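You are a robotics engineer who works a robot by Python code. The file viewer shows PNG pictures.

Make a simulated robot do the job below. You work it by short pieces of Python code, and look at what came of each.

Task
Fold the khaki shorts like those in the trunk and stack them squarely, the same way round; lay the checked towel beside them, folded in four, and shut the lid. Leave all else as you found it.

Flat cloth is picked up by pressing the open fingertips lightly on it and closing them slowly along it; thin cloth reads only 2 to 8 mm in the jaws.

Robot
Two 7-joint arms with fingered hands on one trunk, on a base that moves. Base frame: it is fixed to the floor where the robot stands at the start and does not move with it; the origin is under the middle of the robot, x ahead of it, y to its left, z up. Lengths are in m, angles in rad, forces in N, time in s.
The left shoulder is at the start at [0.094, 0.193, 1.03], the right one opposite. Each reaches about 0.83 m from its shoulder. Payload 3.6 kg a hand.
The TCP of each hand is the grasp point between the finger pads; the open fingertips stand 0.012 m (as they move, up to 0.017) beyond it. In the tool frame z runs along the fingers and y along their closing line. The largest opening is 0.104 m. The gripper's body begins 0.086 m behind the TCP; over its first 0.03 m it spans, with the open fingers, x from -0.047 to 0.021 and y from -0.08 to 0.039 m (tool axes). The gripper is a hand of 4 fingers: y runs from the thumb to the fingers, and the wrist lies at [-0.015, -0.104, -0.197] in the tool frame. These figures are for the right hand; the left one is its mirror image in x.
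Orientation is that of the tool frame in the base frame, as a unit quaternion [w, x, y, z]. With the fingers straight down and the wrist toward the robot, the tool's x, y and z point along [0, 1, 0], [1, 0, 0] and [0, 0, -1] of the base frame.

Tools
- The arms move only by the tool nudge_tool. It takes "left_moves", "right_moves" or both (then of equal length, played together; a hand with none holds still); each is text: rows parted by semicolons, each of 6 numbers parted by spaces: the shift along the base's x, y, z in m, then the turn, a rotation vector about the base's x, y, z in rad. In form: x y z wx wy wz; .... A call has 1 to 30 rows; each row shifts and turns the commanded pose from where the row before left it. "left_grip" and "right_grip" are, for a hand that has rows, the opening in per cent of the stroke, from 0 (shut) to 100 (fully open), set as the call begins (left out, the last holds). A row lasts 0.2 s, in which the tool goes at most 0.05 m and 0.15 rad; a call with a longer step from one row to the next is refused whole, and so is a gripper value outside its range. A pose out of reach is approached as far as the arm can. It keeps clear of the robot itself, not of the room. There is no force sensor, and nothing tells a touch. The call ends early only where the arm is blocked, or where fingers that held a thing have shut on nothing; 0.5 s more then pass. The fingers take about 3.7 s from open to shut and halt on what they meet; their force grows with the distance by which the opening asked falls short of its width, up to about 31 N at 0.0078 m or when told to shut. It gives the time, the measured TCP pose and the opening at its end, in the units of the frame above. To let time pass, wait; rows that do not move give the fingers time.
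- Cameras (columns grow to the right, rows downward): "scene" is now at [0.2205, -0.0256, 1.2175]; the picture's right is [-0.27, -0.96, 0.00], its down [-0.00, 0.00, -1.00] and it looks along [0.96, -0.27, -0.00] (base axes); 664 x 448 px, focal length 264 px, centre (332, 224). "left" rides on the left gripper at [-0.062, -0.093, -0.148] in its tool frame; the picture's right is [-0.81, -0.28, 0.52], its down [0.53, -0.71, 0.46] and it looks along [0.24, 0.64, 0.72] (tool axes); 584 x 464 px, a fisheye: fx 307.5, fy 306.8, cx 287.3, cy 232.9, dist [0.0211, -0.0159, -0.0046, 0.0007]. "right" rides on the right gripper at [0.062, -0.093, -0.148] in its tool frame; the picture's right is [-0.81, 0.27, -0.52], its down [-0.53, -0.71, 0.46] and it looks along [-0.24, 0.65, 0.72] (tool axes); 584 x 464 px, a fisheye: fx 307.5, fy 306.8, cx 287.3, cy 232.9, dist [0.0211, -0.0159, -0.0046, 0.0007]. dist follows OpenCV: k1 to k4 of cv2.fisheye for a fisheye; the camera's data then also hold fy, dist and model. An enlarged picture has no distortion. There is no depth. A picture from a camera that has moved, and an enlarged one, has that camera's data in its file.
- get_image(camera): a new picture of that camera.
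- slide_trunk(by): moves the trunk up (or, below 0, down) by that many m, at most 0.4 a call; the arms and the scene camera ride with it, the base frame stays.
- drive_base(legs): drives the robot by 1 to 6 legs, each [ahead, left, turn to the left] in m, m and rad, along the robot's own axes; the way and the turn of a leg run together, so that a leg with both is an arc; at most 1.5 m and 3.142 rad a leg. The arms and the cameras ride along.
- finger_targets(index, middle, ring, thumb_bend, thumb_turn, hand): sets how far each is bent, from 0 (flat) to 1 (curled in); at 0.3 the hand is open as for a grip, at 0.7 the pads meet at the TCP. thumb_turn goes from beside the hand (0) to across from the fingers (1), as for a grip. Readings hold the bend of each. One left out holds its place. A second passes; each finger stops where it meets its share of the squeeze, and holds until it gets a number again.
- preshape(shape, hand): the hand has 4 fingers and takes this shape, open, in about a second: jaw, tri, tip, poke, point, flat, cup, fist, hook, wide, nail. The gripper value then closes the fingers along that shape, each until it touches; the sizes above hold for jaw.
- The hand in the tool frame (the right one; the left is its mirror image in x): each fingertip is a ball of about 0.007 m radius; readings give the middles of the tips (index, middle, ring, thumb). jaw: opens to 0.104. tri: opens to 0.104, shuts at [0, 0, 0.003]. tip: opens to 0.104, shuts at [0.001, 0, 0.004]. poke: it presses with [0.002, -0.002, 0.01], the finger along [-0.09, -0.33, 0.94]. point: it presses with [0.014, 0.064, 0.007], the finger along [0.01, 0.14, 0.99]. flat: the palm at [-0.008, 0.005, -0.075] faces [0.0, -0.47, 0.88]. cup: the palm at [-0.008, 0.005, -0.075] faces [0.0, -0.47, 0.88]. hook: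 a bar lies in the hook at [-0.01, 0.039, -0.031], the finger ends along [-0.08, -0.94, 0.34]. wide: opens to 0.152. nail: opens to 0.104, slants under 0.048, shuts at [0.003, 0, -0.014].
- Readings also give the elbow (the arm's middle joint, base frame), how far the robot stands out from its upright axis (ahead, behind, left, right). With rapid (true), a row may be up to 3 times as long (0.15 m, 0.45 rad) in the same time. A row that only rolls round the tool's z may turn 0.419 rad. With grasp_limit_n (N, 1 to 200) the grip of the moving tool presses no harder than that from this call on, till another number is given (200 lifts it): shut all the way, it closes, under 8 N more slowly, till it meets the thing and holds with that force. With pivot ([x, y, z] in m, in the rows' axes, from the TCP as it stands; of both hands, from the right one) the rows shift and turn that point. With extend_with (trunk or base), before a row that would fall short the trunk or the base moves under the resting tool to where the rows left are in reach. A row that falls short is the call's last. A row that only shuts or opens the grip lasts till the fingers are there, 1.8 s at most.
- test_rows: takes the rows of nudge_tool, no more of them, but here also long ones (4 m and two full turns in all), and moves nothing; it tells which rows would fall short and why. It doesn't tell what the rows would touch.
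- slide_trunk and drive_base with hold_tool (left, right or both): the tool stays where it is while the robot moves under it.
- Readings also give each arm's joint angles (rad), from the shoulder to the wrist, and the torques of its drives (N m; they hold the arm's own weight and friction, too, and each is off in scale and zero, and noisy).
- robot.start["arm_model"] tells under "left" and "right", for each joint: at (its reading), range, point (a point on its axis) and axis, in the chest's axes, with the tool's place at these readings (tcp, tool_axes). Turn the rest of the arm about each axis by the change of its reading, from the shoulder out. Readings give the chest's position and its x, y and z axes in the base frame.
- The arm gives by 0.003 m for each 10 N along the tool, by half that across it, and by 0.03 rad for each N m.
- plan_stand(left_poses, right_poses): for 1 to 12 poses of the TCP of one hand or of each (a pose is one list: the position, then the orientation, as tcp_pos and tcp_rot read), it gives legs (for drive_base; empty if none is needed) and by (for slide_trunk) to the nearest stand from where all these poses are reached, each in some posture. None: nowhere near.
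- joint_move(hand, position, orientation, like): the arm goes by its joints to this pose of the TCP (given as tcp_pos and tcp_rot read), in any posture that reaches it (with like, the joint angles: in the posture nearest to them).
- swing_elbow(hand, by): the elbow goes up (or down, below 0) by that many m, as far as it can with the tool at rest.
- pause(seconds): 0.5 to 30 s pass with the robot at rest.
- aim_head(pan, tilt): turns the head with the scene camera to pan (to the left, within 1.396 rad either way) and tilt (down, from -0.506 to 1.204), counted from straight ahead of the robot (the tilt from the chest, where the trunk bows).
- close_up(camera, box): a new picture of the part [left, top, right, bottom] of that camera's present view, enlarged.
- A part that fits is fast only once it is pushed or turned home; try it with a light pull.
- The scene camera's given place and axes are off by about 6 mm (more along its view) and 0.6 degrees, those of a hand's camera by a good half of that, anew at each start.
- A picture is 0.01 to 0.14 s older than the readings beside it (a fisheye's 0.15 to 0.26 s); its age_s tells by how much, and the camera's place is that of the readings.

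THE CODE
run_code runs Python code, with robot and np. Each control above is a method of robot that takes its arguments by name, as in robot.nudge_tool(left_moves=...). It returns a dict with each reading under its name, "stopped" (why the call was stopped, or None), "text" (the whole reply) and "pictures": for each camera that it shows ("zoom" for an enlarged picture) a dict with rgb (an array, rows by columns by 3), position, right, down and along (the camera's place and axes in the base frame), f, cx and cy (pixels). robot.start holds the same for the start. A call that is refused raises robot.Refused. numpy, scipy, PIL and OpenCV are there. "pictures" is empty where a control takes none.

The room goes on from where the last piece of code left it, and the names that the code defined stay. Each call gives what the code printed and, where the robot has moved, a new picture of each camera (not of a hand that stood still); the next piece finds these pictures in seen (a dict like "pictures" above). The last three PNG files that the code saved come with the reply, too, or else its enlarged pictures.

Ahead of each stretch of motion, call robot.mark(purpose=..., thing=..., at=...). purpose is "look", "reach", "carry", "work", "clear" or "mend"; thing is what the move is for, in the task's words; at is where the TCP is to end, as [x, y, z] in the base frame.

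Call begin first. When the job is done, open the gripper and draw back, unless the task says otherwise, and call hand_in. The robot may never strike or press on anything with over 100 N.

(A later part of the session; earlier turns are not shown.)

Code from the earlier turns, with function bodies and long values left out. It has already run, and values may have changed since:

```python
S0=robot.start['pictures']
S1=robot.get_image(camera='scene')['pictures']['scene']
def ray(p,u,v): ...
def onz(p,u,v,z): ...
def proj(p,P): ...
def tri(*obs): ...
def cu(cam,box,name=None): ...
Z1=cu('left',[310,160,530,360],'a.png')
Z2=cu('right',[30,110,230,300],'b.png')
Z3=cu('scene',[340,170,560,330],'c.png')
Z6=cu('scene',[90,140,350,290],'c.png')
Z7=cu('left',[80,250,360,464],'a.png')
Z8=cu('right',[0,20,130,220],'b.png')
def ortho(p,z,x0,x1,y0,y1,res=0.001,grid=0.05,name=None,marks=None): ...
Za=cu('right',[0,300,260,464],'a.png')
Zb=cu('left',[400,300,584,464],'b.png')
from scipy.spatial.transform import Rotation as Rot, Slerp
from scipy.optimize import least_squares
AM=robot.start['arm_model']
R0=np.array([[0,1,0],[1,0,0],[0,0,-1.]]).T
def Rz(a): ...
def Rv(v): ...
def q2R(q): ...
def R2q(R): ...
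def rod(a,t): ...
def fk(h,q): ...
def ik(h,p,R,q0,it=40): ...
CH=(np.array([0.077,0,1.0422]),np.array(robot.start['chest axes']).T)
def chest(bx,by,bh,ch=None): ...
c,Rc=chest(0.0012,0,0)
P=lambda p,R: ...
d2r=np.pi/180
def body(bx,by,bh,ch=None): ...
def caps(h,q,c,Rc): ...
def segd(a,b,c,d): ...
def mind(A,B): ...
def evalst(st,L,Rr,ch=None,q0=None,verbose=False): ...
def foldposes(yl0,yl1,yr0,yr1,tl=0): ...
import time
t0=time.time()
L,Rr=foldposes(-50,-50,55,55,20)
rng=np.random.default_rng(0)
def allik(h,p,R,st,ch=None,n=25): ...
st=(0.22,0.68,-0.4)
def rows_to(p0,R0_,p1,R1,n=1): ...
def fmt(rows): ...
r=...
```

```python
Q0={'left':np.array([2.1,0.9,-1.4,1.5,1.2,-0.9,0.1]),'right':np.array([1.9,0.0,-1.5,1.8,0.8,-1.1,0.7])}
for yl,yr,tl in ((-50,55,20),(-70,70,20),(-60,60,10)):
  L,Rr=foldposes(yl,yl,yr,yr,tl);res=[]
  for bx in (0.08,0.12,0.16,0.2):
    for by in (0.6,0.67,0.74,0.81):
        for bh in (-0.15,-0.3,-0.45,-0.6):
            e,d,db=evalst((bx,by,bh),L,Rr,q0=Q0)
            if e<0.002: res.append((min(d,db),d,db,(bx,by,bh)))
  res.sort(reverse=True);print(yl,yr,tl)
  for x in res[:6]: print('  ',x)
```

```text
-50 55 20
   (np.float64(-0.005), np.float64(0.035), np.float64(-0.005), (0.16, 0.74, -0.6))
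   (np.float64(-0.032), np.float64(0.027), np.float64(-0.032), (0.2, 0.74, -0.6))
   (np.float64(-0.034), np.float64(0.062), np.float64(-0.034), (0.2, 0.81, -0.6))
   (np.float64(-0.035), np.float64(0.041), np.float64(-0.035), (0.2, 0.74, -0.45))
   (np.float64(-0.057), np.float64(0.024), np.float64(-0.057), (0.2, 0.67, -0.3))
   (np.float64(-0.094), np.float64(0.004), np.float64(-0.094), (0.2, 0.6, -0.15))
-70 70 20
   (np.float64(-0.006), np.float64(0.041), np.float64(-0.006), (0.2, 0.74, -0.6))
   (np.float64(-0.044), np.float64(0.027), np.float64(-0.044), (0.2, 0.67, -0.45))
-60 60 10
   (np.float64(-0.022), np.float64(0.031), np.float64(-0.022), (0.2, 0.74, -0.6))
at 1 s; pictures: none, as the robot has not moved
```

```python
def foldposes(yl0,yl1,yr0,yr1,tl=0,hr=0.19,hl=0.14):
    L=[];Rr=[]
    for a in np.linspace(0,np.pi,5):
        f=a/np.pi
        L.append(([0.95+0.03*f,0.635+0.165*np.cos(a),0.765+hl*np.sin(a)],Rv([0,-tl*d2r,0])@Rz((yl0+(yl1-yl0)*f)*d2r)@R0))
        Rr.append(([0.52+0.05*f,0.58+0.28*np.cos(a),0.765+hr*np.sin(a)],Rz((yr0+(yr1-yr0)*f)*d2r)@R0))
    return L,Rr
Q0={'left':np.array([2.1,0.9,-1.4,1.5,1.2,-0.9,0.1]),'right':np.array([2.1,0.2,-1.7,1.8,1.0,-1.1,0.7])}
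for yl,yr,tl in ((-60,60,20),(-75,75,20),(-85,85,20)):
  L,Rr=foldposes(yl,yl,yr,yr,tl);res=[]
  for bx in (0.12,0.16,0.2,0.23):
    for by in (0.67,0.72,0.77,0.82):
        for bh in (-0.45,-0.6,-0.75,-0.9):
            e,d,db=evalst((bx,by,bh),L,Rr,q0=Q0)
            if e<0.002: res.append((min(d,db),d,db,(bx,by,bh)))
  res.sort(reverse=True);print(yl,yr,tl)
  for x in res[:5]: print('  ',x)
L,Rr=foldposes(-70,-70,65,65,20)
st=(0.19,0.76,-0.7)
print(evalst(st,L,Rr,q0=Q0,verbose=True))
for i in (0,1,2):
    o=allik('right',*Rr[i],st,n=40); print(i,len(o))
    for q,el,d in sorted(o,key=lambda a:a[1][2])[::3]: print('   ',q.round(2),el.round(2),round(d,3))
```

```text
-60 60 20
   (np.float64(0.032), np.float64(0.038), np.float64(0.032), (0.16, 0.77, -0.75))
   (np.float64(0.016), np.float64(0.055), np.float64(0.016), (0.2, 0.82, -0.75))
   (np.float64(0.015), np.float64(0.036), np.float64(0.015), (0.2, 0.82, -0.9))
   (np.float64(0.005), np.float64(0.044), np.float64(0.005), (0.2, 0.77, -0.6))
   (np.float64(-0.0), np.float64(0.037), np.float64(-0.0), (0.2, 0.72, -0.45))
-75 75 20
   (np.float64(0.026), np.float64(0.044), np.float64(0.026), (0.2, 0.77, -0.75))
   (np.float64(0.024), np.float64(0.075), np.float64(0.024), (0.2, 0.82, -0.75))
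   (np.float64(0.017), np.float64(0.064), np.float64(0.017), (0.2, 0.77, -0.6))
   (np.float64(0.013), np.float64(0.038), np.float64(0.013), (0.2, 0.72, -0.6))
   (np.float64(0.006), np.float64(0.072), np.float64(0.006), (0.23, 0.82, -0.75))
-85 85 20
   (np.float64(0.04), np.float64(0.056), np.float64(0.04), (0.2, 0.77, -0.75))
   (np.float64(0.033), np.float64(0.049), np.float64(0.033), (0.2, 0.72, -0.6))
   (np.float64(0.02), np.float64(0.048), np.float64(0.02), (0.23, 0.77, -0.75))
   (np.float64(0.015), np.float64(0.083), np.float64(0.015), (0.23, 0.82, -0.75))
   (np.float64(0.009), np.float64(0.038), np.float64(0.009), (0.2, 0.67, -0.45))
0 [np.float64(0.0001), np.float64(0.0)] 0.036 0.032 [array([ 1.85,  1.49, -1.46,  1.45,  1.9 , -0.53, -0.89]), array([ 2.02, -0.34, -1.71,  1.82,  1.13, -0.94,  0.44])]
1 [np.float64(0.0001), np.float64(0.0)] 0.058 0.013 [array([ 2.05,  1.41, -1.35,  1.47,  1.67, -0.82, -0.63]), array([ 2.25, -0.12, -1.39,  1.93,  1.53, -1.09,  0.25])]
2 [np.float64(0.0001), np.float64(0.0002)] 0.225 0.024 [array([ 2.16,  1.11, -1.32,  1.34,  1.47, -0.94, -0.41]), array([ 2.23,  0.35, -1.21,  1.87,  1.89, -1.3 , -0.28])]
3 [np.float64(0.0001), np.float64(0.0)] 0.265 0.213 [array([ 2.13,  0.77, -1.37,  1.05,  1.36, -0.85, -0.34]), array([ 2.09,  0.58, -1.18,  1.5 ,  1.96, -1.49, -0.9 ])]
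4 [np.float64(0.0001), np.float64(0.0001)] 0.285 0.243 [array([ 1.98,  0.54, -1.37,  0.71,  1.4 , -0.66, -0.48]), array([ 1.91,  0.53, -1.23,  1.12,  1.88, -1.45, -1.32])]
(np.float64(0.0002), np.float64(0.036), np.float64(0.013))
0 15
    [ 1.3  -0.37 -1.36  1.82  0.74 -1.54 -0.02] [0.36 0.55 0.81] 0.032
    [ 1.6  -0.33 -1.5   1.82  0.93 -1.31  0.19] [0.4  0.5  0.87] 0.032
    [ 1.76 -0.33 -1.58  1.82  1.01 -1.18  0.29] [0.42 0.48 0.91] 0.032
    [ 2.03 -0.35 -1.71  1.82  1.13 -0.94  0.44] [0.44 0.47 0.98] 0.032
    [ 2.09 -0.35 -1.74  1.82 -1.99  0.88 -2.67] [0.44 0.48 0.99] 0.032
1 6
    [ 1.8  -0.27 -1.1   1.93  1.23 -1.59  0.15] [0.42 0.46 0.93] 0.013
    [ 2.53 -0.09 -1.57  1.93  1.73 -0.8   0.23] [0.4  0.41 1.13] 0.001
2 15
    [ 1.74 -0.05 -0.59  1.87  1.42 -1.98 -0.22] [0.38 0.39 0.91] 0.025
    [ 1.8   0.03 -0.67  1.87  1.5  -1.87 -0.21] [0.37 0.37 0.93] 0.025
    [ 2.3   0.37 -1.28  1.87  1.94 -1.24 -0.3 ] [0.31 0.29 1.07] 0.025
    [ 2.64  0.4  -1.67  1.87 -0.87  0.94  2.64] [0.28 0.3  1.15] 0.025
    [ 2.76  0.38 -1.81  1.87 -0.73  0.85  2.54] [0.28 0.32 1.18] 0.025
at 1 s; pictures: none, as the robot has not moved
```

```python
ortho(S0['right'],0.0,-0.5,0.7,-0.5,1.6,res=0.003,grid=0.2,name='a.png')
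ortho(S0['left'],0.0,-0.5,0.7,-0.5,1.6,res=0.003,grid=0.2,name='b.png')
ortho(S1,0.0,-0.5,0.7,-0.5,1.6,res=0.003,grid=0.2,name='c.png');
```

```text
at 1 s; pictures: a.png, b.png, c.png
```

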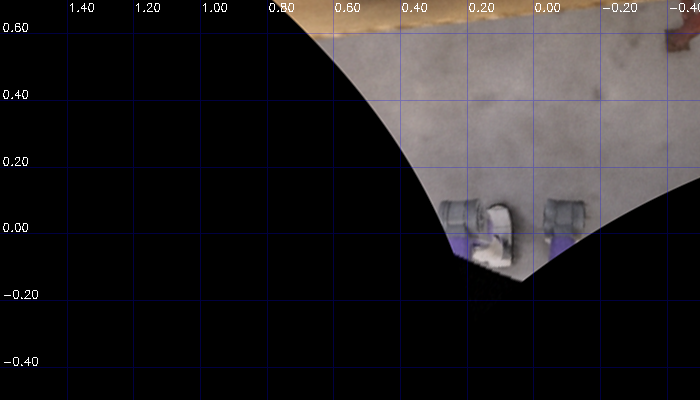

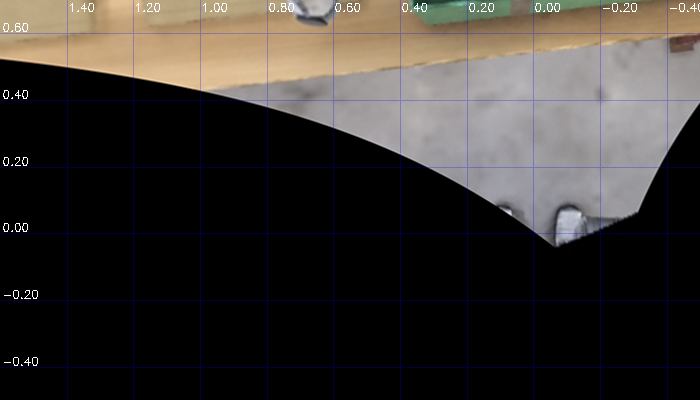

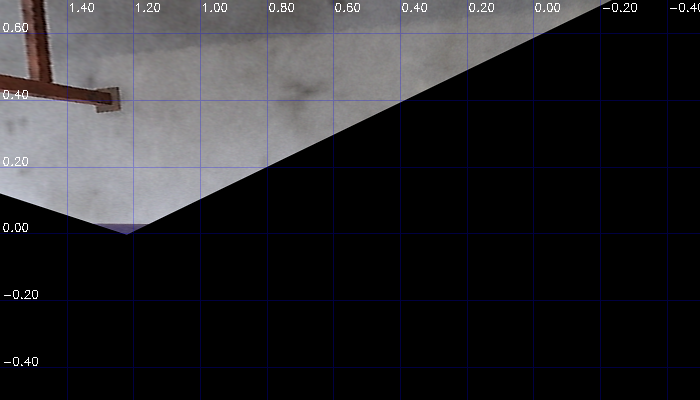

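```python
ST=r
def upd(r,show=True):
    global ST
    ST=r
    if show:
        print('stopped',r['stopped'],'t',r['clock'],'base',r['robot x, y, heading'],'chest',r['chest position'])
        for h in ('left','right'): print(h,r[h+'_tcp_pos'],r[h+'_tcp_rot'],'w',r[h+'_grip_width'],'q',r[h+'_joint angles'],'el',r[h+'_elbow'])
    return r
def leg_to(x,y,h,cur=None):
    x0,y0,h0=cur or ST['robot x, y, heading']
    d=Rz(-h0)[:2,:2]@[x-x0,y-y0]; th=h-h0
    k=1 if abs(th)<1e-4 else th/(2*np.sin(th/2))
    d=k*Rz(-th/2)[:2,:2]@d
    return [float(d[0]),float(d[1]),float(th)]
lg=leg_to(0.19,0.79,-0.7,(0.0012,0.0015,0.003));print(lg)
robot.mark(purpose="reach", thing="khaki shorts", at=[0.695,0.568,1.173])
r=upd(robot.drive_base(legs=[lg]))
```

```text
[-0.09373132795846148, 0.8224037783911254, -0.703]
stopped None t 9.3 base [0.1907, 0.8018, -0.694] chest [0.2516, 0.7495, 1.0422]
left [0.6955, 0.58, 1.1728] [0.0, 0.906, 0.423, 0.0] w 0.1037 q [2.784, 0.653, -1.234, 1.532, 1.504, -1.864, 0.86] el [0.661, 0.877, 1.183]
right [0.4114, 0.3679, 1.2381] [0.0, 0.906, 0.423, 0.001] w 0.1037 q [0.216, 2.396, 1.374, 1.525, 1.934, -1.738, 0.775] el [0.099, 0.377, 1.255]
at 9 s; pictures: scene, right, left
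```

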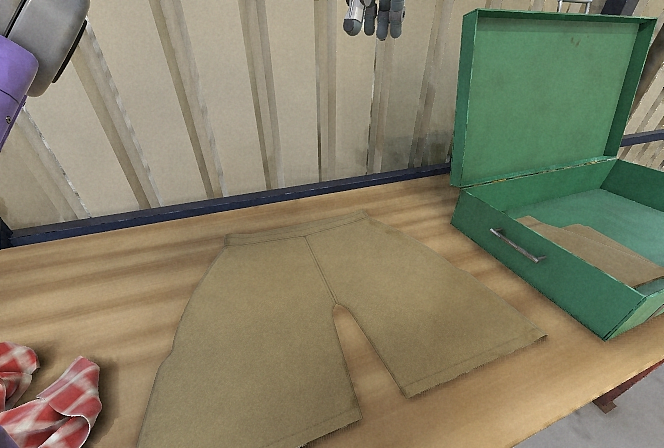

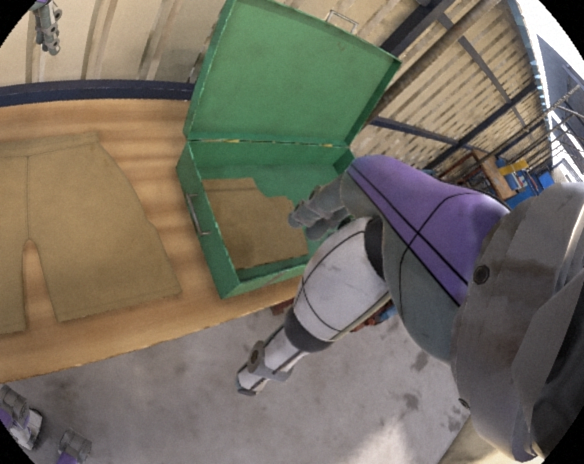

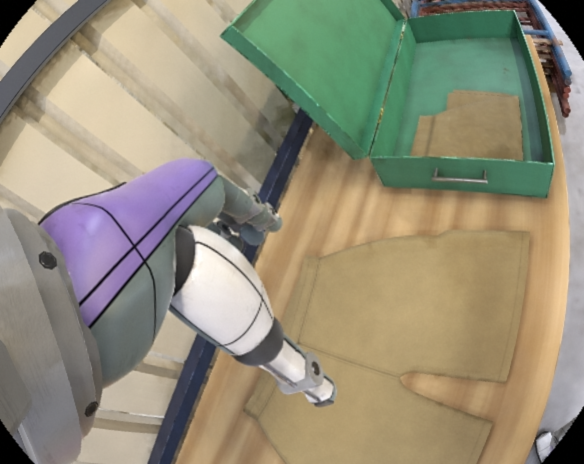

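```python
V2={k:v for k,v in seen.items()}
A1=cu('left',[230,200,560,464],'a.png')
A2=cu('right',[0,110,260,350],'b.png')
A3=cu('scene',[130,180,580,448],'c.png')
```

```text
at 9 s; pictures: a.png, b.png, c.png
```

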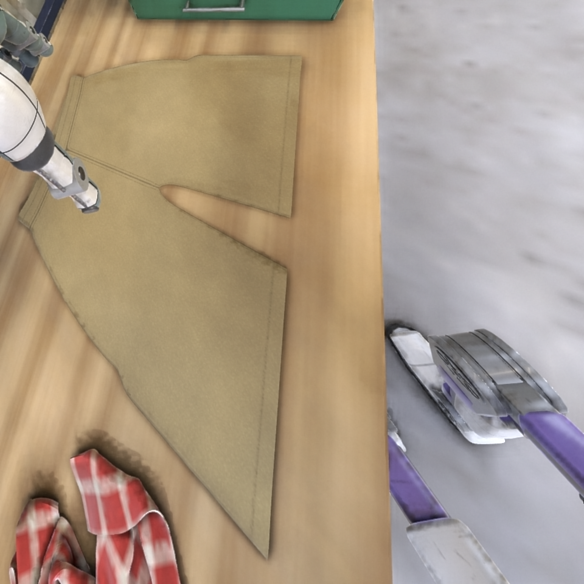

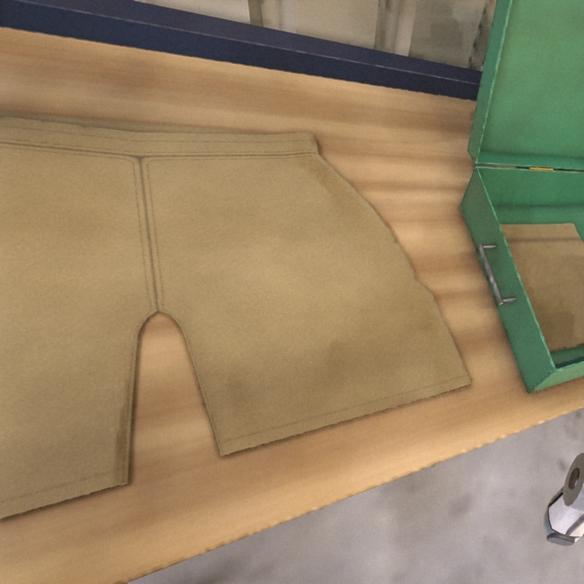

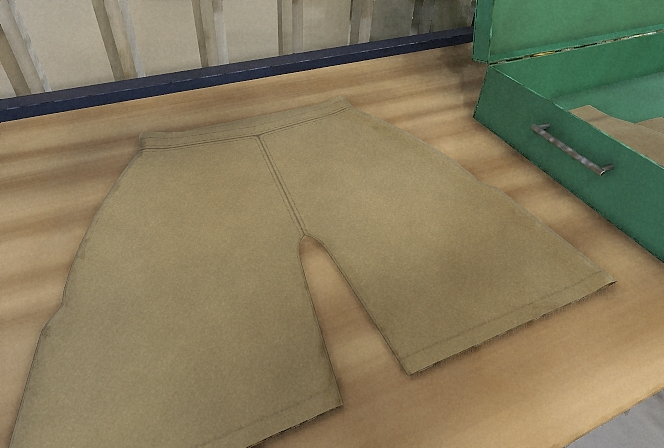

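```python
OBS={
'hemRo':[(A1,302,56),(A2,471,384),(A3,616,281),(Z6,551,372),(Z8,259,558)],
'hemRi':[(A1,292,216),(A2,222,455),(A3,409,374),(Z6,286,305),(Z8,24,468),(Z7,383,357)],
'hemLi':[(A1,288,268),(A2,128,484),(A3,342,404),(Z6,229,290),(Z7,344,383)],
'hemLo':[(A1,268,557),(Z6,30,234),(Z7,206,469)],
'crotch':[(A1,160,188),(A2,158,311),(A3,305,235),(Z6,375,205),(Z8,143,407),(Z7,340,236)],
'seamtop':[(A2,140,157),(A3,258,135),(Z6,471,130),(Z8,257,374)],
'wR':[(A1,72,75),(A2,314,133),(A3,343,95),(Z6,612,128),(Z8,366,417)],
'wL':[(A1,17,217),(A3,141,132),(Z6,387,89),(Z8,173,297)],
}
for k,o in OBS.items(): print(k,*tri(*o))
ortho(A1,0.757,0.4,1.1,0.15,1.05,res=0.001,name='a.png')
ortho(A2,0.757,0.4,1.1,0.15,1.05,res=0.001,name='b.png')
ortho(A3,0.757,0.4,1.1,0.15,1.05,res=0.001,name='c.png');
```

```text
hemRo [0.5524 0.2758 0.7487] [0.006, 0.0049, 0.0048, 0.0077, 0.0034]
hemRi [0.5192 0.5529 0.7466] [0.0059, 0.0041, 0.0024, 0.0094, 0.0025, 0.0041]
hemLi [0.5107 0.6227 0.7485] [0.0053, 0.0023, 0.0016, 0.0103, 0.005]
hemLo [0.4815 0.8983 0.7535] [0.0064, 0.0091, 0.0055]
crotch [0.7013 0.6088 0.7456] [0.0074, 0.0043, 0.0043, 0.0101, 0.0016, 0.0053]
seamtop [0.9279 0.6316 0.7471] [0.0073, 0.003, 0.0074, 0.0059]
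wR [1.0123 0.4467 0.7509] [0.0071, 0.0035, 0.0057, 0.0091, 0.0075]
wL [0.9671 0.827  0.7626] [0.0096, 0.0024, 0.0129, 0.0064]
at 9 s; pictures: a.png, b.png, c.png
```

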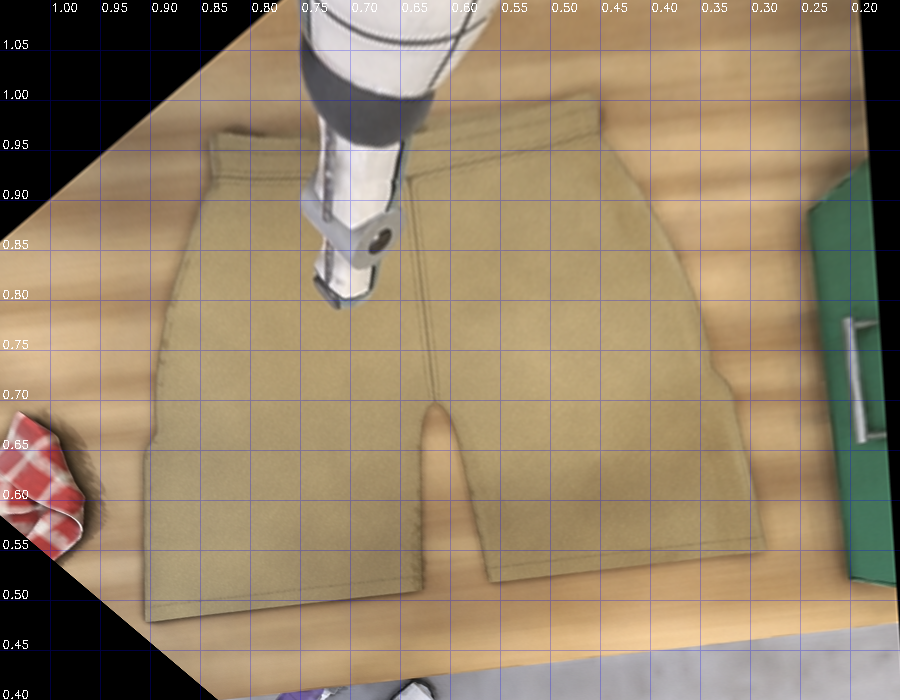

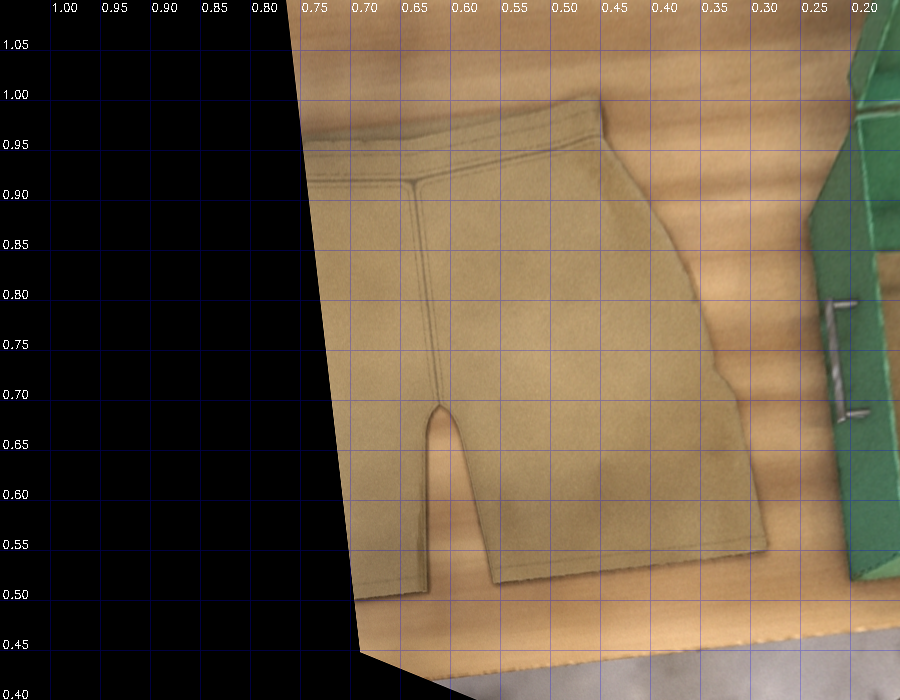

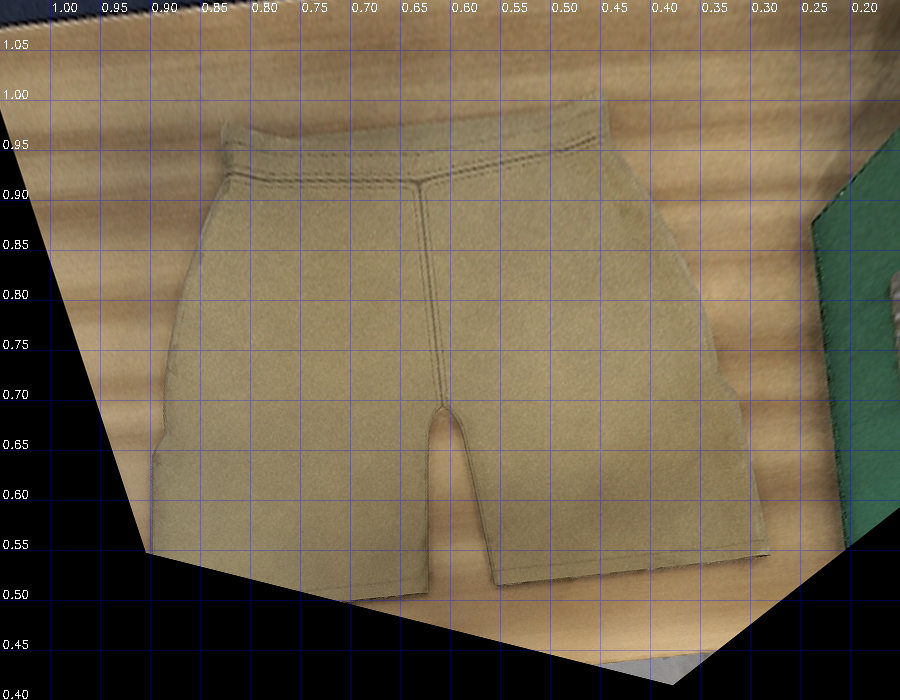

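```python
OBS.update({
'tFLt':[(Z1,151,497),(Z2,20,311),(Z3,17,247),(Z8,276,567)],
'tFLb':[(Z1,188,514),(Z2,57,378),(Z3,14,365),(A2,529,392),(A1,333,19)],
'tBLb':[(A1,136,18),(A2,460,207),(A3,473,117)],
'tBLt':[(Z2,320,74),(Z3,137,11),(A2,476,166),(A3,488,64)],
'mFL':[(Z1,40,230),(Z2,320,179),(Z3,151,125),(A2,502,225)],
'mFR':[(Z1,175,134),(Z2,468,262),(Z3,349,163),(A2,573,223),(A3,589,105)],
'leg1':[(Z1,298,115),(Z2,516,337),(Z3,476,238)],
'leg2':[(Z1,322,113),(Z2,524,353),(Z3,500,257)],
'mNL':[(Z1,168,425),(Z2,151,334)],'mNR':[(Z1,458,257),(Z2,434,462)],
})
for z,c,s in ((Z1,'left',0),(Z7,'left',0),(Z2,'right',0),(Z8,'right',0),(Z3,'scene',0),(Z6,'scene',0),(A1,'left',1),(A2,'right',1),(A3,'scene',1)): z['cam']=c;z['stand']=s
CAL={c:np.zeros(6) for c in('left','right','scene')}
def corr(p,cam=None,cal=None,off=None):
    cam=cam or p['cam'];x=(cal or CAL)[cam]
    M=np.stack([p['right'],p['down'],p['along']],1).astype(float)
    U,_,Vt=np.linalg.svd(M);M=U@Vt
    M2=M@Rv(x[:3]);pos=np.array(p['position'])+M@x[3:]
    if off is not None:
        pos=pos+[off[0],off[1],0]; c0=np.array([0.19,0.8,0]); pos=c0+Rz(off[2])@(pos-c0); M2=Rz(off[2])@M2
    q=dict(p);q.update(position=pos,right=M2[:,0],down=M2[:,1],along=M2[:,2],cam=cam);return q
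keys=list(OBS);X0=np.array([tri(*OBS[k])[0] for k in keys])
def res(x):
    cal={c:x[6*i:6*i+6] for i,c in enumerate(('left','right','scene'))};off=x[18:21];X=x[21:].reshape(-1,3);out=[]
    cache={}
    for k,Pw in zip(keys,X):
        for p,u,v in OBS[k]:
            if id(p) not in cache: cache[id(p)]=corr(p,cal=cal,off=off if p['stand'] else None)
            out+=list((proj(cache[id(p)],Pw)[0]-[u,v])/1.5)
    for c,s in(('left',.55),('right',.55),('scene',1)):
        out+=list(cal[c][:3]/(0.007*s))+list(cal[c][3:]/(np.array([.004,.004,.008])*s))
    out+=list(off/[.003,.003,.003])
    return np.array(out)
sol=least_squares(res,np.r_[np.zeros(21),X0.ravel()],loss='soft_l1')
x=sol.x;print(np.sqrt(np.mean(sol.fun**2)));print(x[:18].reshape(3,6).round(4),x[18:21].round(4))
cov=np.linalg.inv(sol.jac.T@sol.jac);sd=np.sqrt(np.diag(cov))
PT={k:Pw for k,Pw in zip(keys,x[21:].reshape(-1,3))}
for k,s in zip(keys,sd[21:].reshape(-1,3)): print(k,PT[k].round(4),s.round(4))
CAL={c:x[6*i:6*i+6] for i,c in enumerate(('left','right','scene'))}
```

```text
0.7726255867304156
[[ 0.002  -0.0021  0.0009  0.     -0.0007  0.0038]
 [ 0.0008  0.0001  0.0015  0.0009 -0.0001 -0.001 ]
 [-0.0005 -0.0049 -0.006  -0.0063  0.002   0.0007]] [-0.0003 -0.0013 -0.0005]
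hemRo [0.5526 0.2778 0.7483] [0.0029 0.003  0.0046]
hemRi [0.5204 0.5551 0.7441] [0.0029 0.0041 0.0045]
hemLi [0.5117 0.6248 0.7447] [0.0031 0.0045 0.0046]
hemLo [0.4812 0.9029 0.7478] [0.0035 0.0064 0.0052]
crotch [0.7028 0.6116 0.7437] [0.0033 0.0045 0.0049]
seamtop [0.9302 0.638  0.7443] [0.0049 0.005  0.0056]
wR [1.0126 0.4498 0.7514] [0.0055 0.0042 0.0057]
wL [0.9661 0.8324 0.761 ] [0.0057 0.0066 0.0058]
tFLt [0.5239 0.1904 0.8488] [0.0027 0.0025 0.0044]
tFLb [0.5208 0.1898 0.7433] [0.0027 0.0025 0.0048]
tBLb [0.8964 0.2315 0.7415] [0.0081 0.0058 0.0087]
tBLt [0.8971 0.2316 0.8521] [0.0042 0.0029 0.0046]
mFL [0.8433 0.1888 0.7594] [0.0053 0.0031 0.0063]
mFR [0.8628 0.0031 0.7557] [0.0043 0.0023 0.0056]
leg1 [ 0.7994 -0.1011  0.7546] [0.0045 0.0025 0.0059]
leg2 [ 0.7899 -0.1199  0.7488] [0.0044 0.0025 0.0059]
mNL [0.5876 0.1675 0.7553] [0.0033 0.003  0.0075]
mNR [ 0.6062 -0.1046  0.753 ] [0.0035 0.0029 0.0083]
at 9 s; pictures: none, as the robot has not moved
```

```python
ZT=0.742
CMD={}
def meas(h): return np.array(ST[h+'_tcp_pos'],float),q2R(ST[h+'_tcp_rot'])
def sync(hs=('left','right')):
    for h in hs: CMD[h]=meas(h)
sync()
from scipy.interpolate import PchipInterpolator, CubicSpline
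def dense(start,wps,N=400,smooth=True):
    Ps=np.array([start[0]]+[np.array(w[0],float) for w in wps]);Rs=[start[1]]
    for w in wps: Rs.append(w[1] if w[1] is not None else Rs[-1])
    k=np.arange(len(Ps));s=np.linspace(0,len(Ps)-1,N)
    if smooth and len(Ps)>2: pp=PchipInterpolator(k,Ps)(s)
    else: pp=np.stack([np.interp(s,k,Ps[:,i]) for i in range(3)],1)
    rr=Slerp(k,Rot.from_matrix(np.array(Rs)))(s)
    return pp,rr
def plan(left=None,right=None,step=0.04,astep=0.12,smooth=True,nmin=1,ease=True):
    D={h:dense(CMD[h],w,smooth=smooth) for h,w in(('left',left),('right',right)) if w}
    cost=np.zeros(399)
    for pp,rr in D.values():
        cost=np.maximum(cost,np.maximum(np.linalg.norm(np.diff(pp,axis=0),axis=1)/step,(rr[1:]*rr[:-1].inv()).magnitude()/astep))
    cum=np.r_[0,np.cumsum(cost+1e-9)];tot=cum[-1]
    n=max(nmin,int(np.ceil(tot)))
    if ease and n>=4:
        n=int(np.ceil(tot+1.0)) if n>nmin else n
        w=np.ones(n);w[0]=0.55;w[-1]=0.45
    else: w=np.ones(n)
    tg=np.r_[0,np.cumsum(w)]/w.sum()*tot
    idx=np.interp(tg,cum,np.arange(400));out={}
    for h,(pp,rr) in D.items():
        p=np.stack([np.interp(idx,np.arange(400),pp[:,i]) for i in range(3)],1);R=Slerp(np.arange(400),rr)(np.clip(idx,0,399))
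        out[h]=(np.c_[np.diff(p,axis=0),(R[1:]*R[:-1].inv()).as_rotvec()],p,R.as_matrix())
    return out
def test(left=None,right=None,**kw):
    pl=plan(left,right,**kw);n=len(next(iter(pl.values()))[0])
    if n>30:
        pl=plan(left,right,**{**kw,'step':kw.get('step',0.04)*n/27,'astep':kw.get('astep',0.12)*n/27})
    t=robot.test_rows(**{h+'_moves':fmt(v[0]) for h,v in pl.items()})['text'];print(n,'rows:',t)
def go(left=None,right=None,lg=None,rg=None,show=True,extra=None,**kw):
    pl=plan(left,right,**kw);n=len(next(iter(pl.values()))[0])
    for a in range(0,n,30):
        args={h+'_moves':fmt(v[0][a:a+30]) for h,v in pl.items()}
        if a==0:
            if lg is not None: args['left_grip']=lg
            if rg is not None: args['right_grip']=rg
        r=robot.nudge_tool(**args,**(extra or {}));upd(r,False)
        if r['stopped']:
            print('STOPPED',r['stopped']);sync(list(pl));upd(r,True);return r
        for h,v in pl.items(): e=min(a+30,n);CMD[h]=(v[1][e],v[2][e])
    if show:
        upd(r,True)
        for h in pl: print(h,'err',(meas(h)[0]-CMD[h][0]).round(4),'tq',r[h+'_joint torques'])
    return r
def tips(h):
    p,R=meas(h); return (p+np.array(ST[h+'_fingertips'])@R.T)
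def curch():
    return np.array(ST['chest position']),np.array(ST['chest axes']).T
# straight joint path for the right arm
c,Rc=curch()
us=np.array([0.9933,0.1153,0]);vs=np.array([-0.1153,0.9933,0])
RL=Rz(-75*d2r)@R0;RR=Rz(80*d2r)@R0
pR=PT['hemLo']+0.024*us-0.034*vs;pL=PT['wL']-0.03*us-0.034*vs;pR[2]=pL[2]=ZT+0.09;print(pL,pR)
qn,e=ik('right',Rc.T@(pR-c),Rc.T@RR,[2.0,-0.3,-1.7,1.8,1.1,-0.95,0.44]);print(qn.round(2),e)
qa=np.array(ST['right_joint angles'])
for s in np.linspace(0,1,11):
    t,Rt,pts,ax=fk('right',qa+(qn-qa)*s);print((c+Rc@t).round(2),(c+Rc@pts[3]).round(2))
test(left=[(pL,RL)])
test(right=[(pR,RR)])
```

```text
[0.9401845  0.79515639 0.832     ] [0.50899732 0.87193915 0.832     ]
[ 2.16 -0.26 -1.55  1.86  1.51 -0.97  0.04] 1.5583174915864734e-05
[0.41 0.37 1.24] [0.1  0.38 1.26]
[0.33 0.27 1.22] [0.02 0.36 1.21]
[0.27 0.2  1.15] [-0.03  0.35  1.14]
[0.27 0.17 1.06] [-0.04  0.34  1.06]
[0.32 0.18 0.97] [-0.02  0.33  0.98]
[0.42 0.24 0.91] [0.05 0.32 0.92]
[0.52 0.34 0.9 ] [0.13 0.31 0.88]
[0.6  0.49 0.91] [0.23 0.33 0.89]
[0.62 0.65 0.92] [0.32 0.36 0.92]
[0.58 0.79 0.9 ] [0.39 0.42 0.96]
[0.51 0.87 0.83] [0.44 0.49 1.02]
13 rows: every row is in reach
left fingertips at the last pose, as now bent (base frame): [[0.95, 0.737, 0.829], [0.966, 0.741, 0.828], [0.983, 0.744, 0.832], [0.925, 0.852, 0.83]]
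19 rows: right hand would fall short: row 9, 10, 11, 12, 13, 14, 15, 16, 17, 18, 19 (row 9: the arm would meet the robot's body; short by 0.029 m and 0.087 rad; the last pose is in reach with the trunk moved by 0.05 m; with extend_with the robot looks for a place from which the rows are in reach)
right fingertips at the last pose, as now bent (base frame): [[0.513, 0.93, 0.828], [0.53, 0.928, 0.827], [0.547, 0.925, 0.831], [0.498, 0.814, 0.829]]
at 9 s; pictures: scene
```

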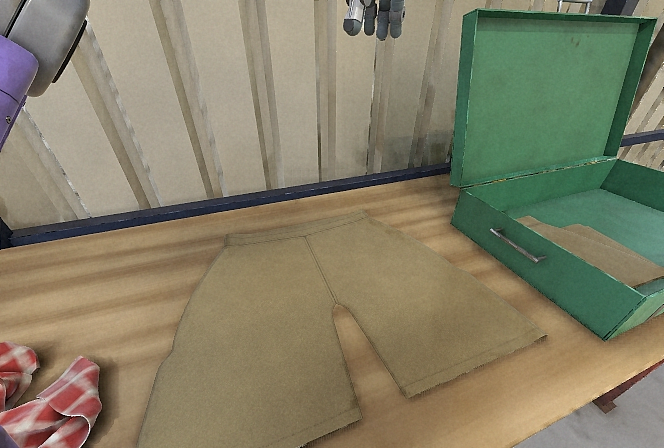

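```python
Y=lambda a: Rz(a*d2r)@R0
for w in ([([0.55,0.42,0.92],Y(10)),([0.58,0.7,0.87],Y(55)),(pR,RR)],
          [([0.45,0.36,0.9],Y(-20)),([0.56,0.6,0.85],Y(40)),(pR,RR)],
          [([0.5,0.4,0.86],Y(-30)),([0.6,0.65,0.85],Y(20)),(pR,RR)],
          [([0.65,0.45,1.0],Y(20)),([0.62,0.7,0.87],Y(70)),(pR,RR)]):
    test(right=w)
```

```text
23 rows: right hand would fall short: row 14, 15, 16, 17, 18, 19, 20, 21, 22 (row 14: joint 2 at its end (1 is at the shoulder); short by 0.021 m and 0.052 rad; the last pose is in reach with the trunk moved by 0.05 m; with extend_with the robot looks for a place from which the rows are in reach)
right fingertips at the last pose, as now bent (base frame): [[0.513, 0.93, 0.829], [0.53, 0.928, 0.828], [0.547, 0.925, 0.832], [0.499, 0.814, 0.83]]
26 rows: right hand would fall short: row 18, 19, 20, 21, 22, 23, 24, 25, 26 (row 18: joint 2 at its end (1 is at the shoulder); short by 0.032 m and 0.122 rad; the last pose is in reach with the trunk moved by 0.05 m; with extend_with the robot looks for a place from which the rows are in reach)
right fingertips at the last pose, as now bent (base frame): [[0.513, 0.93, 0.829], [0.53, 0.928, 0.828], [0.547, 0.925, 0.832], [0.499, 0.814, 0.83]]
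28 rows: right hand would fall short: row 15, 16, 17, 18, 19, 20, 21, 22, 23, 24, 25, 26, 28 (row 15: joint 2 at its end (1 is at the shoulder); short by 0.006 m and 0.017 rad; the last pose is in reach with the trunk moved by 0.05 m; with extend_with the robot looks for a place from which the rows are in reach)
right fingertips at the last pose, as now bent (base frame): [[0.513, 0.93, 0.829], [0.53, 0.928, 0.828], [0.547, 0.925, 0.832], [0.499, 0.814, 0.83]]
24 rows: right hand would fall short: row 7, 8, 9, 12, 13, 14, 15, 16, 17, 18, 19, 20, 22 (row 7: joint 2 at its end (1 is at the shoulder); short by 0.02 m and 0.052 rad; the last pose is in reach with the trunk moved by 0.05 m; with extend_with the robot looks for a place from which the rows are in reach)
right fingertips at the last pose, as now bent (base frame): [[0.514, 0.93, 0.829], [0.53, 0.928, 0.828], [0.547, 0.925, 0.832], [0.499, 0.813, 0.83]]
at 9 s; pictures: scene
```

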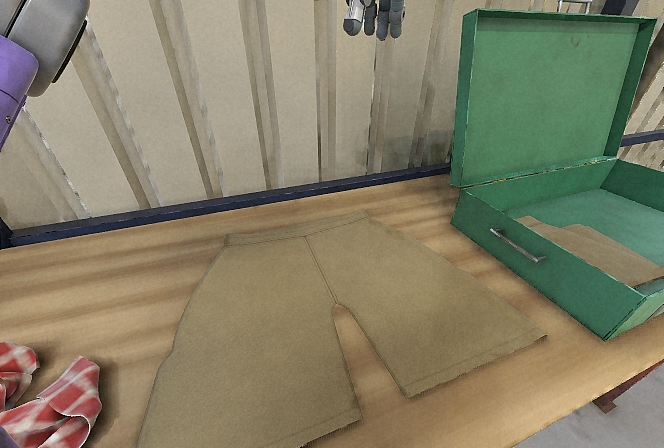

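```python
gR=pR.copy();gL=pL.copy();gR[2]=gL[2]=ZT+0.014
C0=PT['crotch'].copy()
def mirror(p):
    q=np.array(p,float);return q-2*((q-C0)@vs)*vs
eR=mirror(gR);eL=mirror(gL);print(gL,eL,gR,eR)
def arc(a,b,h,n=5): return [a+(b-a)*(1-np.cos(t))/2+[0,0,h*np.sin(t)] for t in np.linspace(0,np.pi,n)]
for yl,tl,yr in((-75,20,80),(-75,30,70),(-60,30,60),(-75,35,85)):
    Lp=[P(p,Rv([0,-tl*d2r*i/4,0])@Y(yl)) for i,p in enumerate(arc(gL,eL,0.14))]
    Rp=[P(p,Y(yr)) for p in arc(gR,eR,0.19)]
    print(yl,tl,yr,robot.plan_stand(left_poses=Lp,right_poses=Rp)['text'].replace('\n',' '))
```

```text
[0.9401845  0.79515639 0.756     ] [0.97591402 0.48734957 0.756     ] [0.50899732 0.87193915 0.756     ] [0.57377879 0.31385212 0.756     ]
-75 20 80 legs: [[0.15, 0.0, 0.0], [0.0, 0.0, 0.262]] by: 0.1
-75 30 70 legs: [[0.075, 0.075, 0.0]] by: 0.1
-60 30 60 legs: [[0.075, 0.075, 0.0]] by: 0.1
-75 35 85 legs: [[0.15, 0.0, 0.0], [0.0, 0.0, 0.262]] by: 0.1
at 9 s; pictures: scene
```

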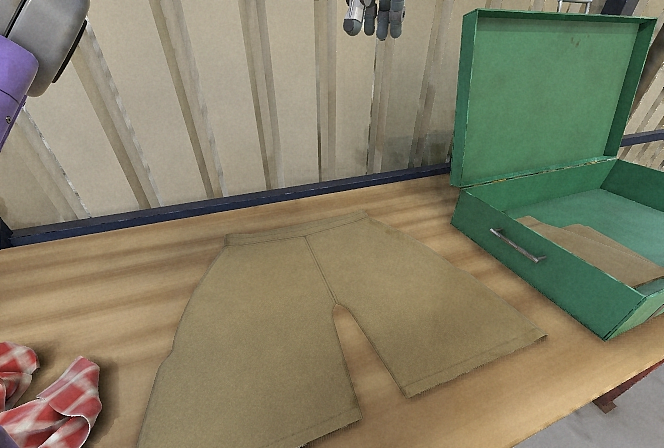

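```python
def ps(L=None,R=None):
    a={}
    if L: a['left_poses']=[P(*x) for x in L]
    if R: a['right_poses']=[P(*x) for x in R]
    return robot.plan_stand(**a)['text'].replace('\n',' ')
for i,p in enumerate(arc(gL,eL,0.14)): print('L',i,[ps(L=[(p,Rv([0,-tl*d2r*i/4,0])@Y(-75))]) for tl in (0,25)])
for i,p in enumerate(arc(gR,eR,0.17)): print('R',i,[ps(R=[(p,Y(y))]) for y in (60,90,110)])
for tx in (0,15,30): print(tx,ps(R=[(gR,Rv([0,tx*d2r,0])@Y(85))]),ps(R=[(gR,Rv([0,-tx*d2r,0])@Y(85))]))
```

```text
L 0 ['legs: [[0.075, 0.075, 0.0]] by: 0.0', 'legs: [[0.075, 0.075, 0.0]] by: 0.0']
L 1 ['legs: [[0.075, 0.075, 0.0]] by: 0.0', 'legs: [[0.075, 0.0, 0.0]] by: 0.0']
L 2 ['legs: [[0.075, 0.075, 0.0]] by: 0.0', 'legs: [[0.075, 0.0, 0.0]] by: 0.0']
L 3 ['legs: [[0.15, 0.0, 0.0]] by: 0.0', 'legs: [[0.075, 0.075, 0.0]] by: 0.0']
L 4 ['legs: [[0.225, -0.075, 0.0]] by: 0.0', 'legs: [[0.075, 0.0, 0.0]] by: -0.1']
R 0 ['legs: [] by: 0.0', 'legs: [] by: 0.0', 'legs: [] by: 0.0']
R 1 ['legs: [] by: 0.0', 'legs: [] by: 0.0', 'legs: [] by: 0.0']
R 2 ['legs: [] by: 0.0', 'legs: [] by: 0.0', 'legs: [] by: 0.0']
R 3 ['legs: [] by: 0.0', 'legs: [[0.075, 0.0, 0.0]] by: 0.0', 'legs: [[0.075, 0.0, 0.0]] by: 0.0']
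R 4 ['legs: [[0.075, 0.0, 0.0]] by: 0.0', 'legs: [[0.15, 0.0, 0.0]] by: 0.0', 'legs: [[0.15, 0.0, 0.0]] by: 0.0']
0 legs: [] by: 0.0 legs: [] by: 0.0
15 legs: [] by: 0.0 legs: [] by: 0.0
30 legs: [[0.0, 0.075, 0.0]] by: 0.0 legs: [] by: 0.0
at 9 s; pictures: scene
```

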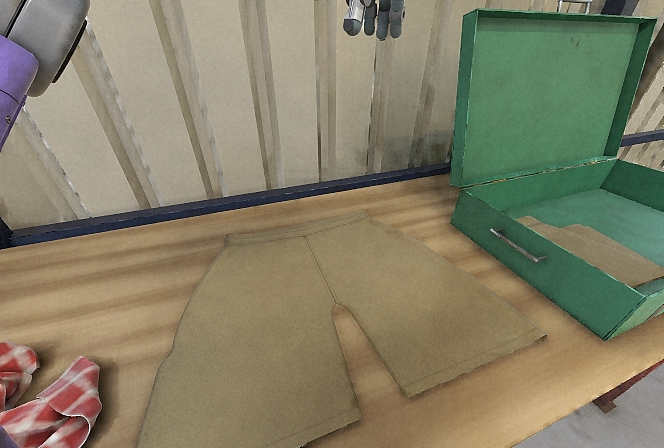

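```python
for tl in (0,15,25):
    A=arc(gL,eL,0.14)
    test(left=[(pL,RL),(gL,RL)]+[(p,Rv([0,-tl*d2r*(i+1)/4,0])@RL) for i,p in enumerate(A[1:])])
stn=ST['robot x, y, heading']
Q0={'left':np.array([2.1,0.9,-1.4,1.5,1.2,-0.9,0.1]),'right':qn}
Lw=[(p,Rv([0,-20*d2r*(i)/4,0])@RL) for i,p in enumerate(arc(gL,eL,0.14))]
Rw=[(p,Y(80-20*i/4)) for i,p in enumerate(arc(gR,eR,0.17))]
print(evalst(stn,Lw,Rw,q0=Q0,verbose=True))
```

```text
27 rows: left hand would fall short: row 23, 24, 25, 26 (row 23: the arm is stretched; short by 0.027 m and 0.0 rad; no clear posture reaches the last pose from here; it does with the base 0.1 m ahead and 0.0 to the left; with extend_with the robot looks for a place from which the rows are in reach)
left fingertips at the last pose, as now bent (base frame): [[0.985, 0.43, 0.753], [1.002, 0.433, 0.752], [1.019, 0.437, 0.756], [0.961, 0.544, 0.754]]
27 rows: left hand would fall short: row 26 (row 26: the arm is stretched; short by 0.013 m and 0.0 rad; the last pose is in reach with the trunk moved by -0.05 m; with extend_with the robot looks for a place from which the rows are in reach)
left fingertips at the last pose, as now bent (base frame): [[0.986, 0.43, 0.755], [1.002, 0.433, 0.759], [1.017, 0.437, 0.767], [0.962, 0.544, 0.75]]
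27 rows: every row is in reach
left fingertips at the last pose, as now bent (base frame): [[0.986, 0.43, 0.757], [1.001, 0.433, 0.763], [1.015, 0.437, 0.774], [0.963, 0.544, 0.747]]
0 [np.float64(0.0), np.float64(0.0002)] 0.076 0.05 [array([ 1.88,  1.2 , -1.35,  1.06,  2.03, -1.01, -0.95]), array([ 2.04, -0.25, -1.72,  1.83,  1.38, -0.86,  0.01])]
1 [np.float64(0.0), np.float64(0.0)] 0.078 0.038 [array([ 2.11,  1.18, -1.35,  1.18,  1.84, -1.1 , -0.73]), array([ 2.23, -0.01, -1.45,  1.97,  1.66, -1.02, -0.02])]
2 [np.float64(0.0001), np.float64(0.0002)] 0.237 0.066 [array([ 2.21,  0.92, -1.37,  1.05,  1.68, -1.08, -0.58]), array([ 2.23,  0.44, -1.3 ,  1.86,  1.97, -1.26, -0.49])]
3 [np.float64(0.0001), np.float64(0.0002)] 0.278 0.245 [array([ 2.17,  0.6 , -1.4 ,  0.74,  1.6 , -0.91, -0.61]), array([ 2.12,  0.6 , -1.29,  1.4 ,  2.01, -1.45, -1.03])]
4 [np.float64(0.0002), np.float64(0.0002)] 0.285 0.231 [array([ 2.01,  0.36, -1.38,  0.42,  1.61, -0.67, -0.8 ]), array([ 1.95,  0.54, -1.32,  1.02,  1.96, -1.39, -1.36])]
(np.float64(0.0002), np.float64(0.076), np.float64(0.038))
at 9 s; pictures: scene
```

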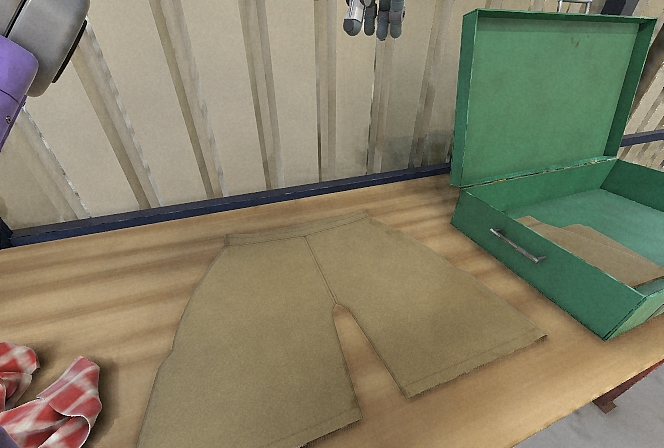

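```python
robot.mark(purpose="reach", thing="khaki shorts", at=[float(x) for x in gL])
pL[2]=ZT+0.07
go(left=[(pL,RL)],lg=42,step=0.045,astep=0.13)
print(ST['left_fingertips'],ST['left_bend'])
robot.mark(purpose="reach", thing="khaki shorts", at=[float(x) for x in gR])
try:
    r=upd(robot.joint_move(hand='right',position=[float(x) for x in pR],orientation=R2q(RR),like=[float(x) for x in qn]))
    sync(['right'])
except robot.Refused as e: print('refused',e)
```

```text
stopped None t 12.1 base [0.1907, 0.8019, -0.694] chest [0.2517, 0.7496, 1.0427]
left [0.9397, 0.7958, 0.8117] [0.002, 0.991, 0.132, -0.002] w 0.0435 q [1.963, 1.248, -1.293, 1.112, 1.962, -1.127, -0.862] el [0.667, 1.027, 1.008]
right [0.4117, 0.3679, 1.238] [0.0, 0.906, 0.423, 0.001] w 0.1037 q [0.216, 2.396, 1.374, 1.527, 1.934, -1.738, 0.777] el [0.099, 0.377, 1.256]
left err [-0.0005  0.0006 -0.0003] tq [12.93, 4.16, 6.08, 0.41, 0.34, 0.58, 0.16]
[[-0.007, 0.0286, 0.0047], [0.0115, 0.0289, 0.004], [0.0273, 0.0302, -0.0003], [0.0001, -0.0284, 0.003]] [0.53, 0.53, 0.53, 0.53, 1.0]
stopped None t 17.3 base [0.1907, 0.8019, -0.694] chest [0.2519, 0.7495, 1.0415]
left [0.9399, 0.7957, 0.8121] [0.0, 0.991, 0.131, 0.0] w 0.0435 q [1.97, 1.248, -1.295, 1.115, 1.955, -1.131, -0.86] el [0.667, 1.027, 1.008]
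right [0.5093, 0.8725, 0.8316] [0.0, 0.088, 0.996, -0.003] w 0.1037 q [2.166, -0.265, -1.55, 1.861, 1.518, -0.97, 0.04] el [0.436, 0.487, 1.018]
at 17 s; pictures: scene, right, left
```

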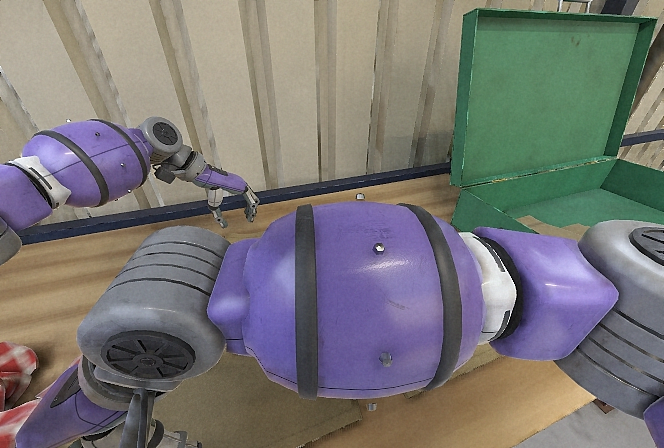

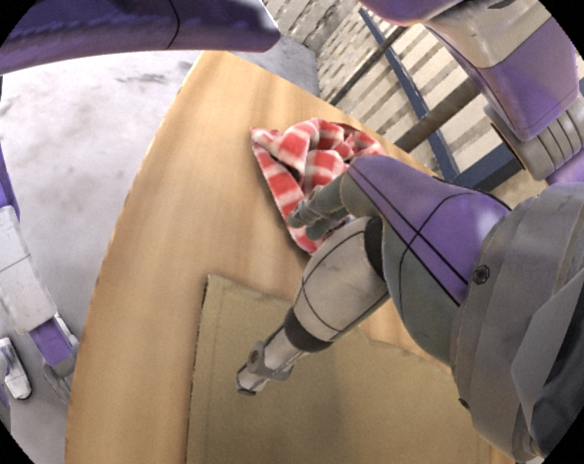

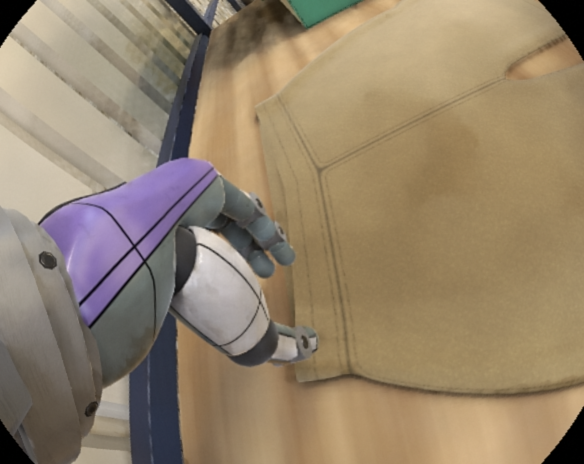

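```python
B1=cu('left',[230,60,560,420],'a.png');B2=cu('right',[130,220,370,460],'b.png')
for z,c in((B1,'left'),(B2,'right')): z['cam']=c;z['stand']=1
print(proj(corr(B1),np.array([PT[k] for k in('wL','seamtop','crotch','wR')])).round(1),proj(corr(B2),PT['hemLo']).round(1))
B3=cu('left',[250,300,380,410],'c.png');B3['cam']='left';B3['stand']=1
```

```text
[[108.1 413.1]
 [131.3 211.7]
 [380.2  71.7]
 [ 66.1 144.6]] [[254.6 106.3]]
at 17 s; pictures: a.png, b.png, c.png
```

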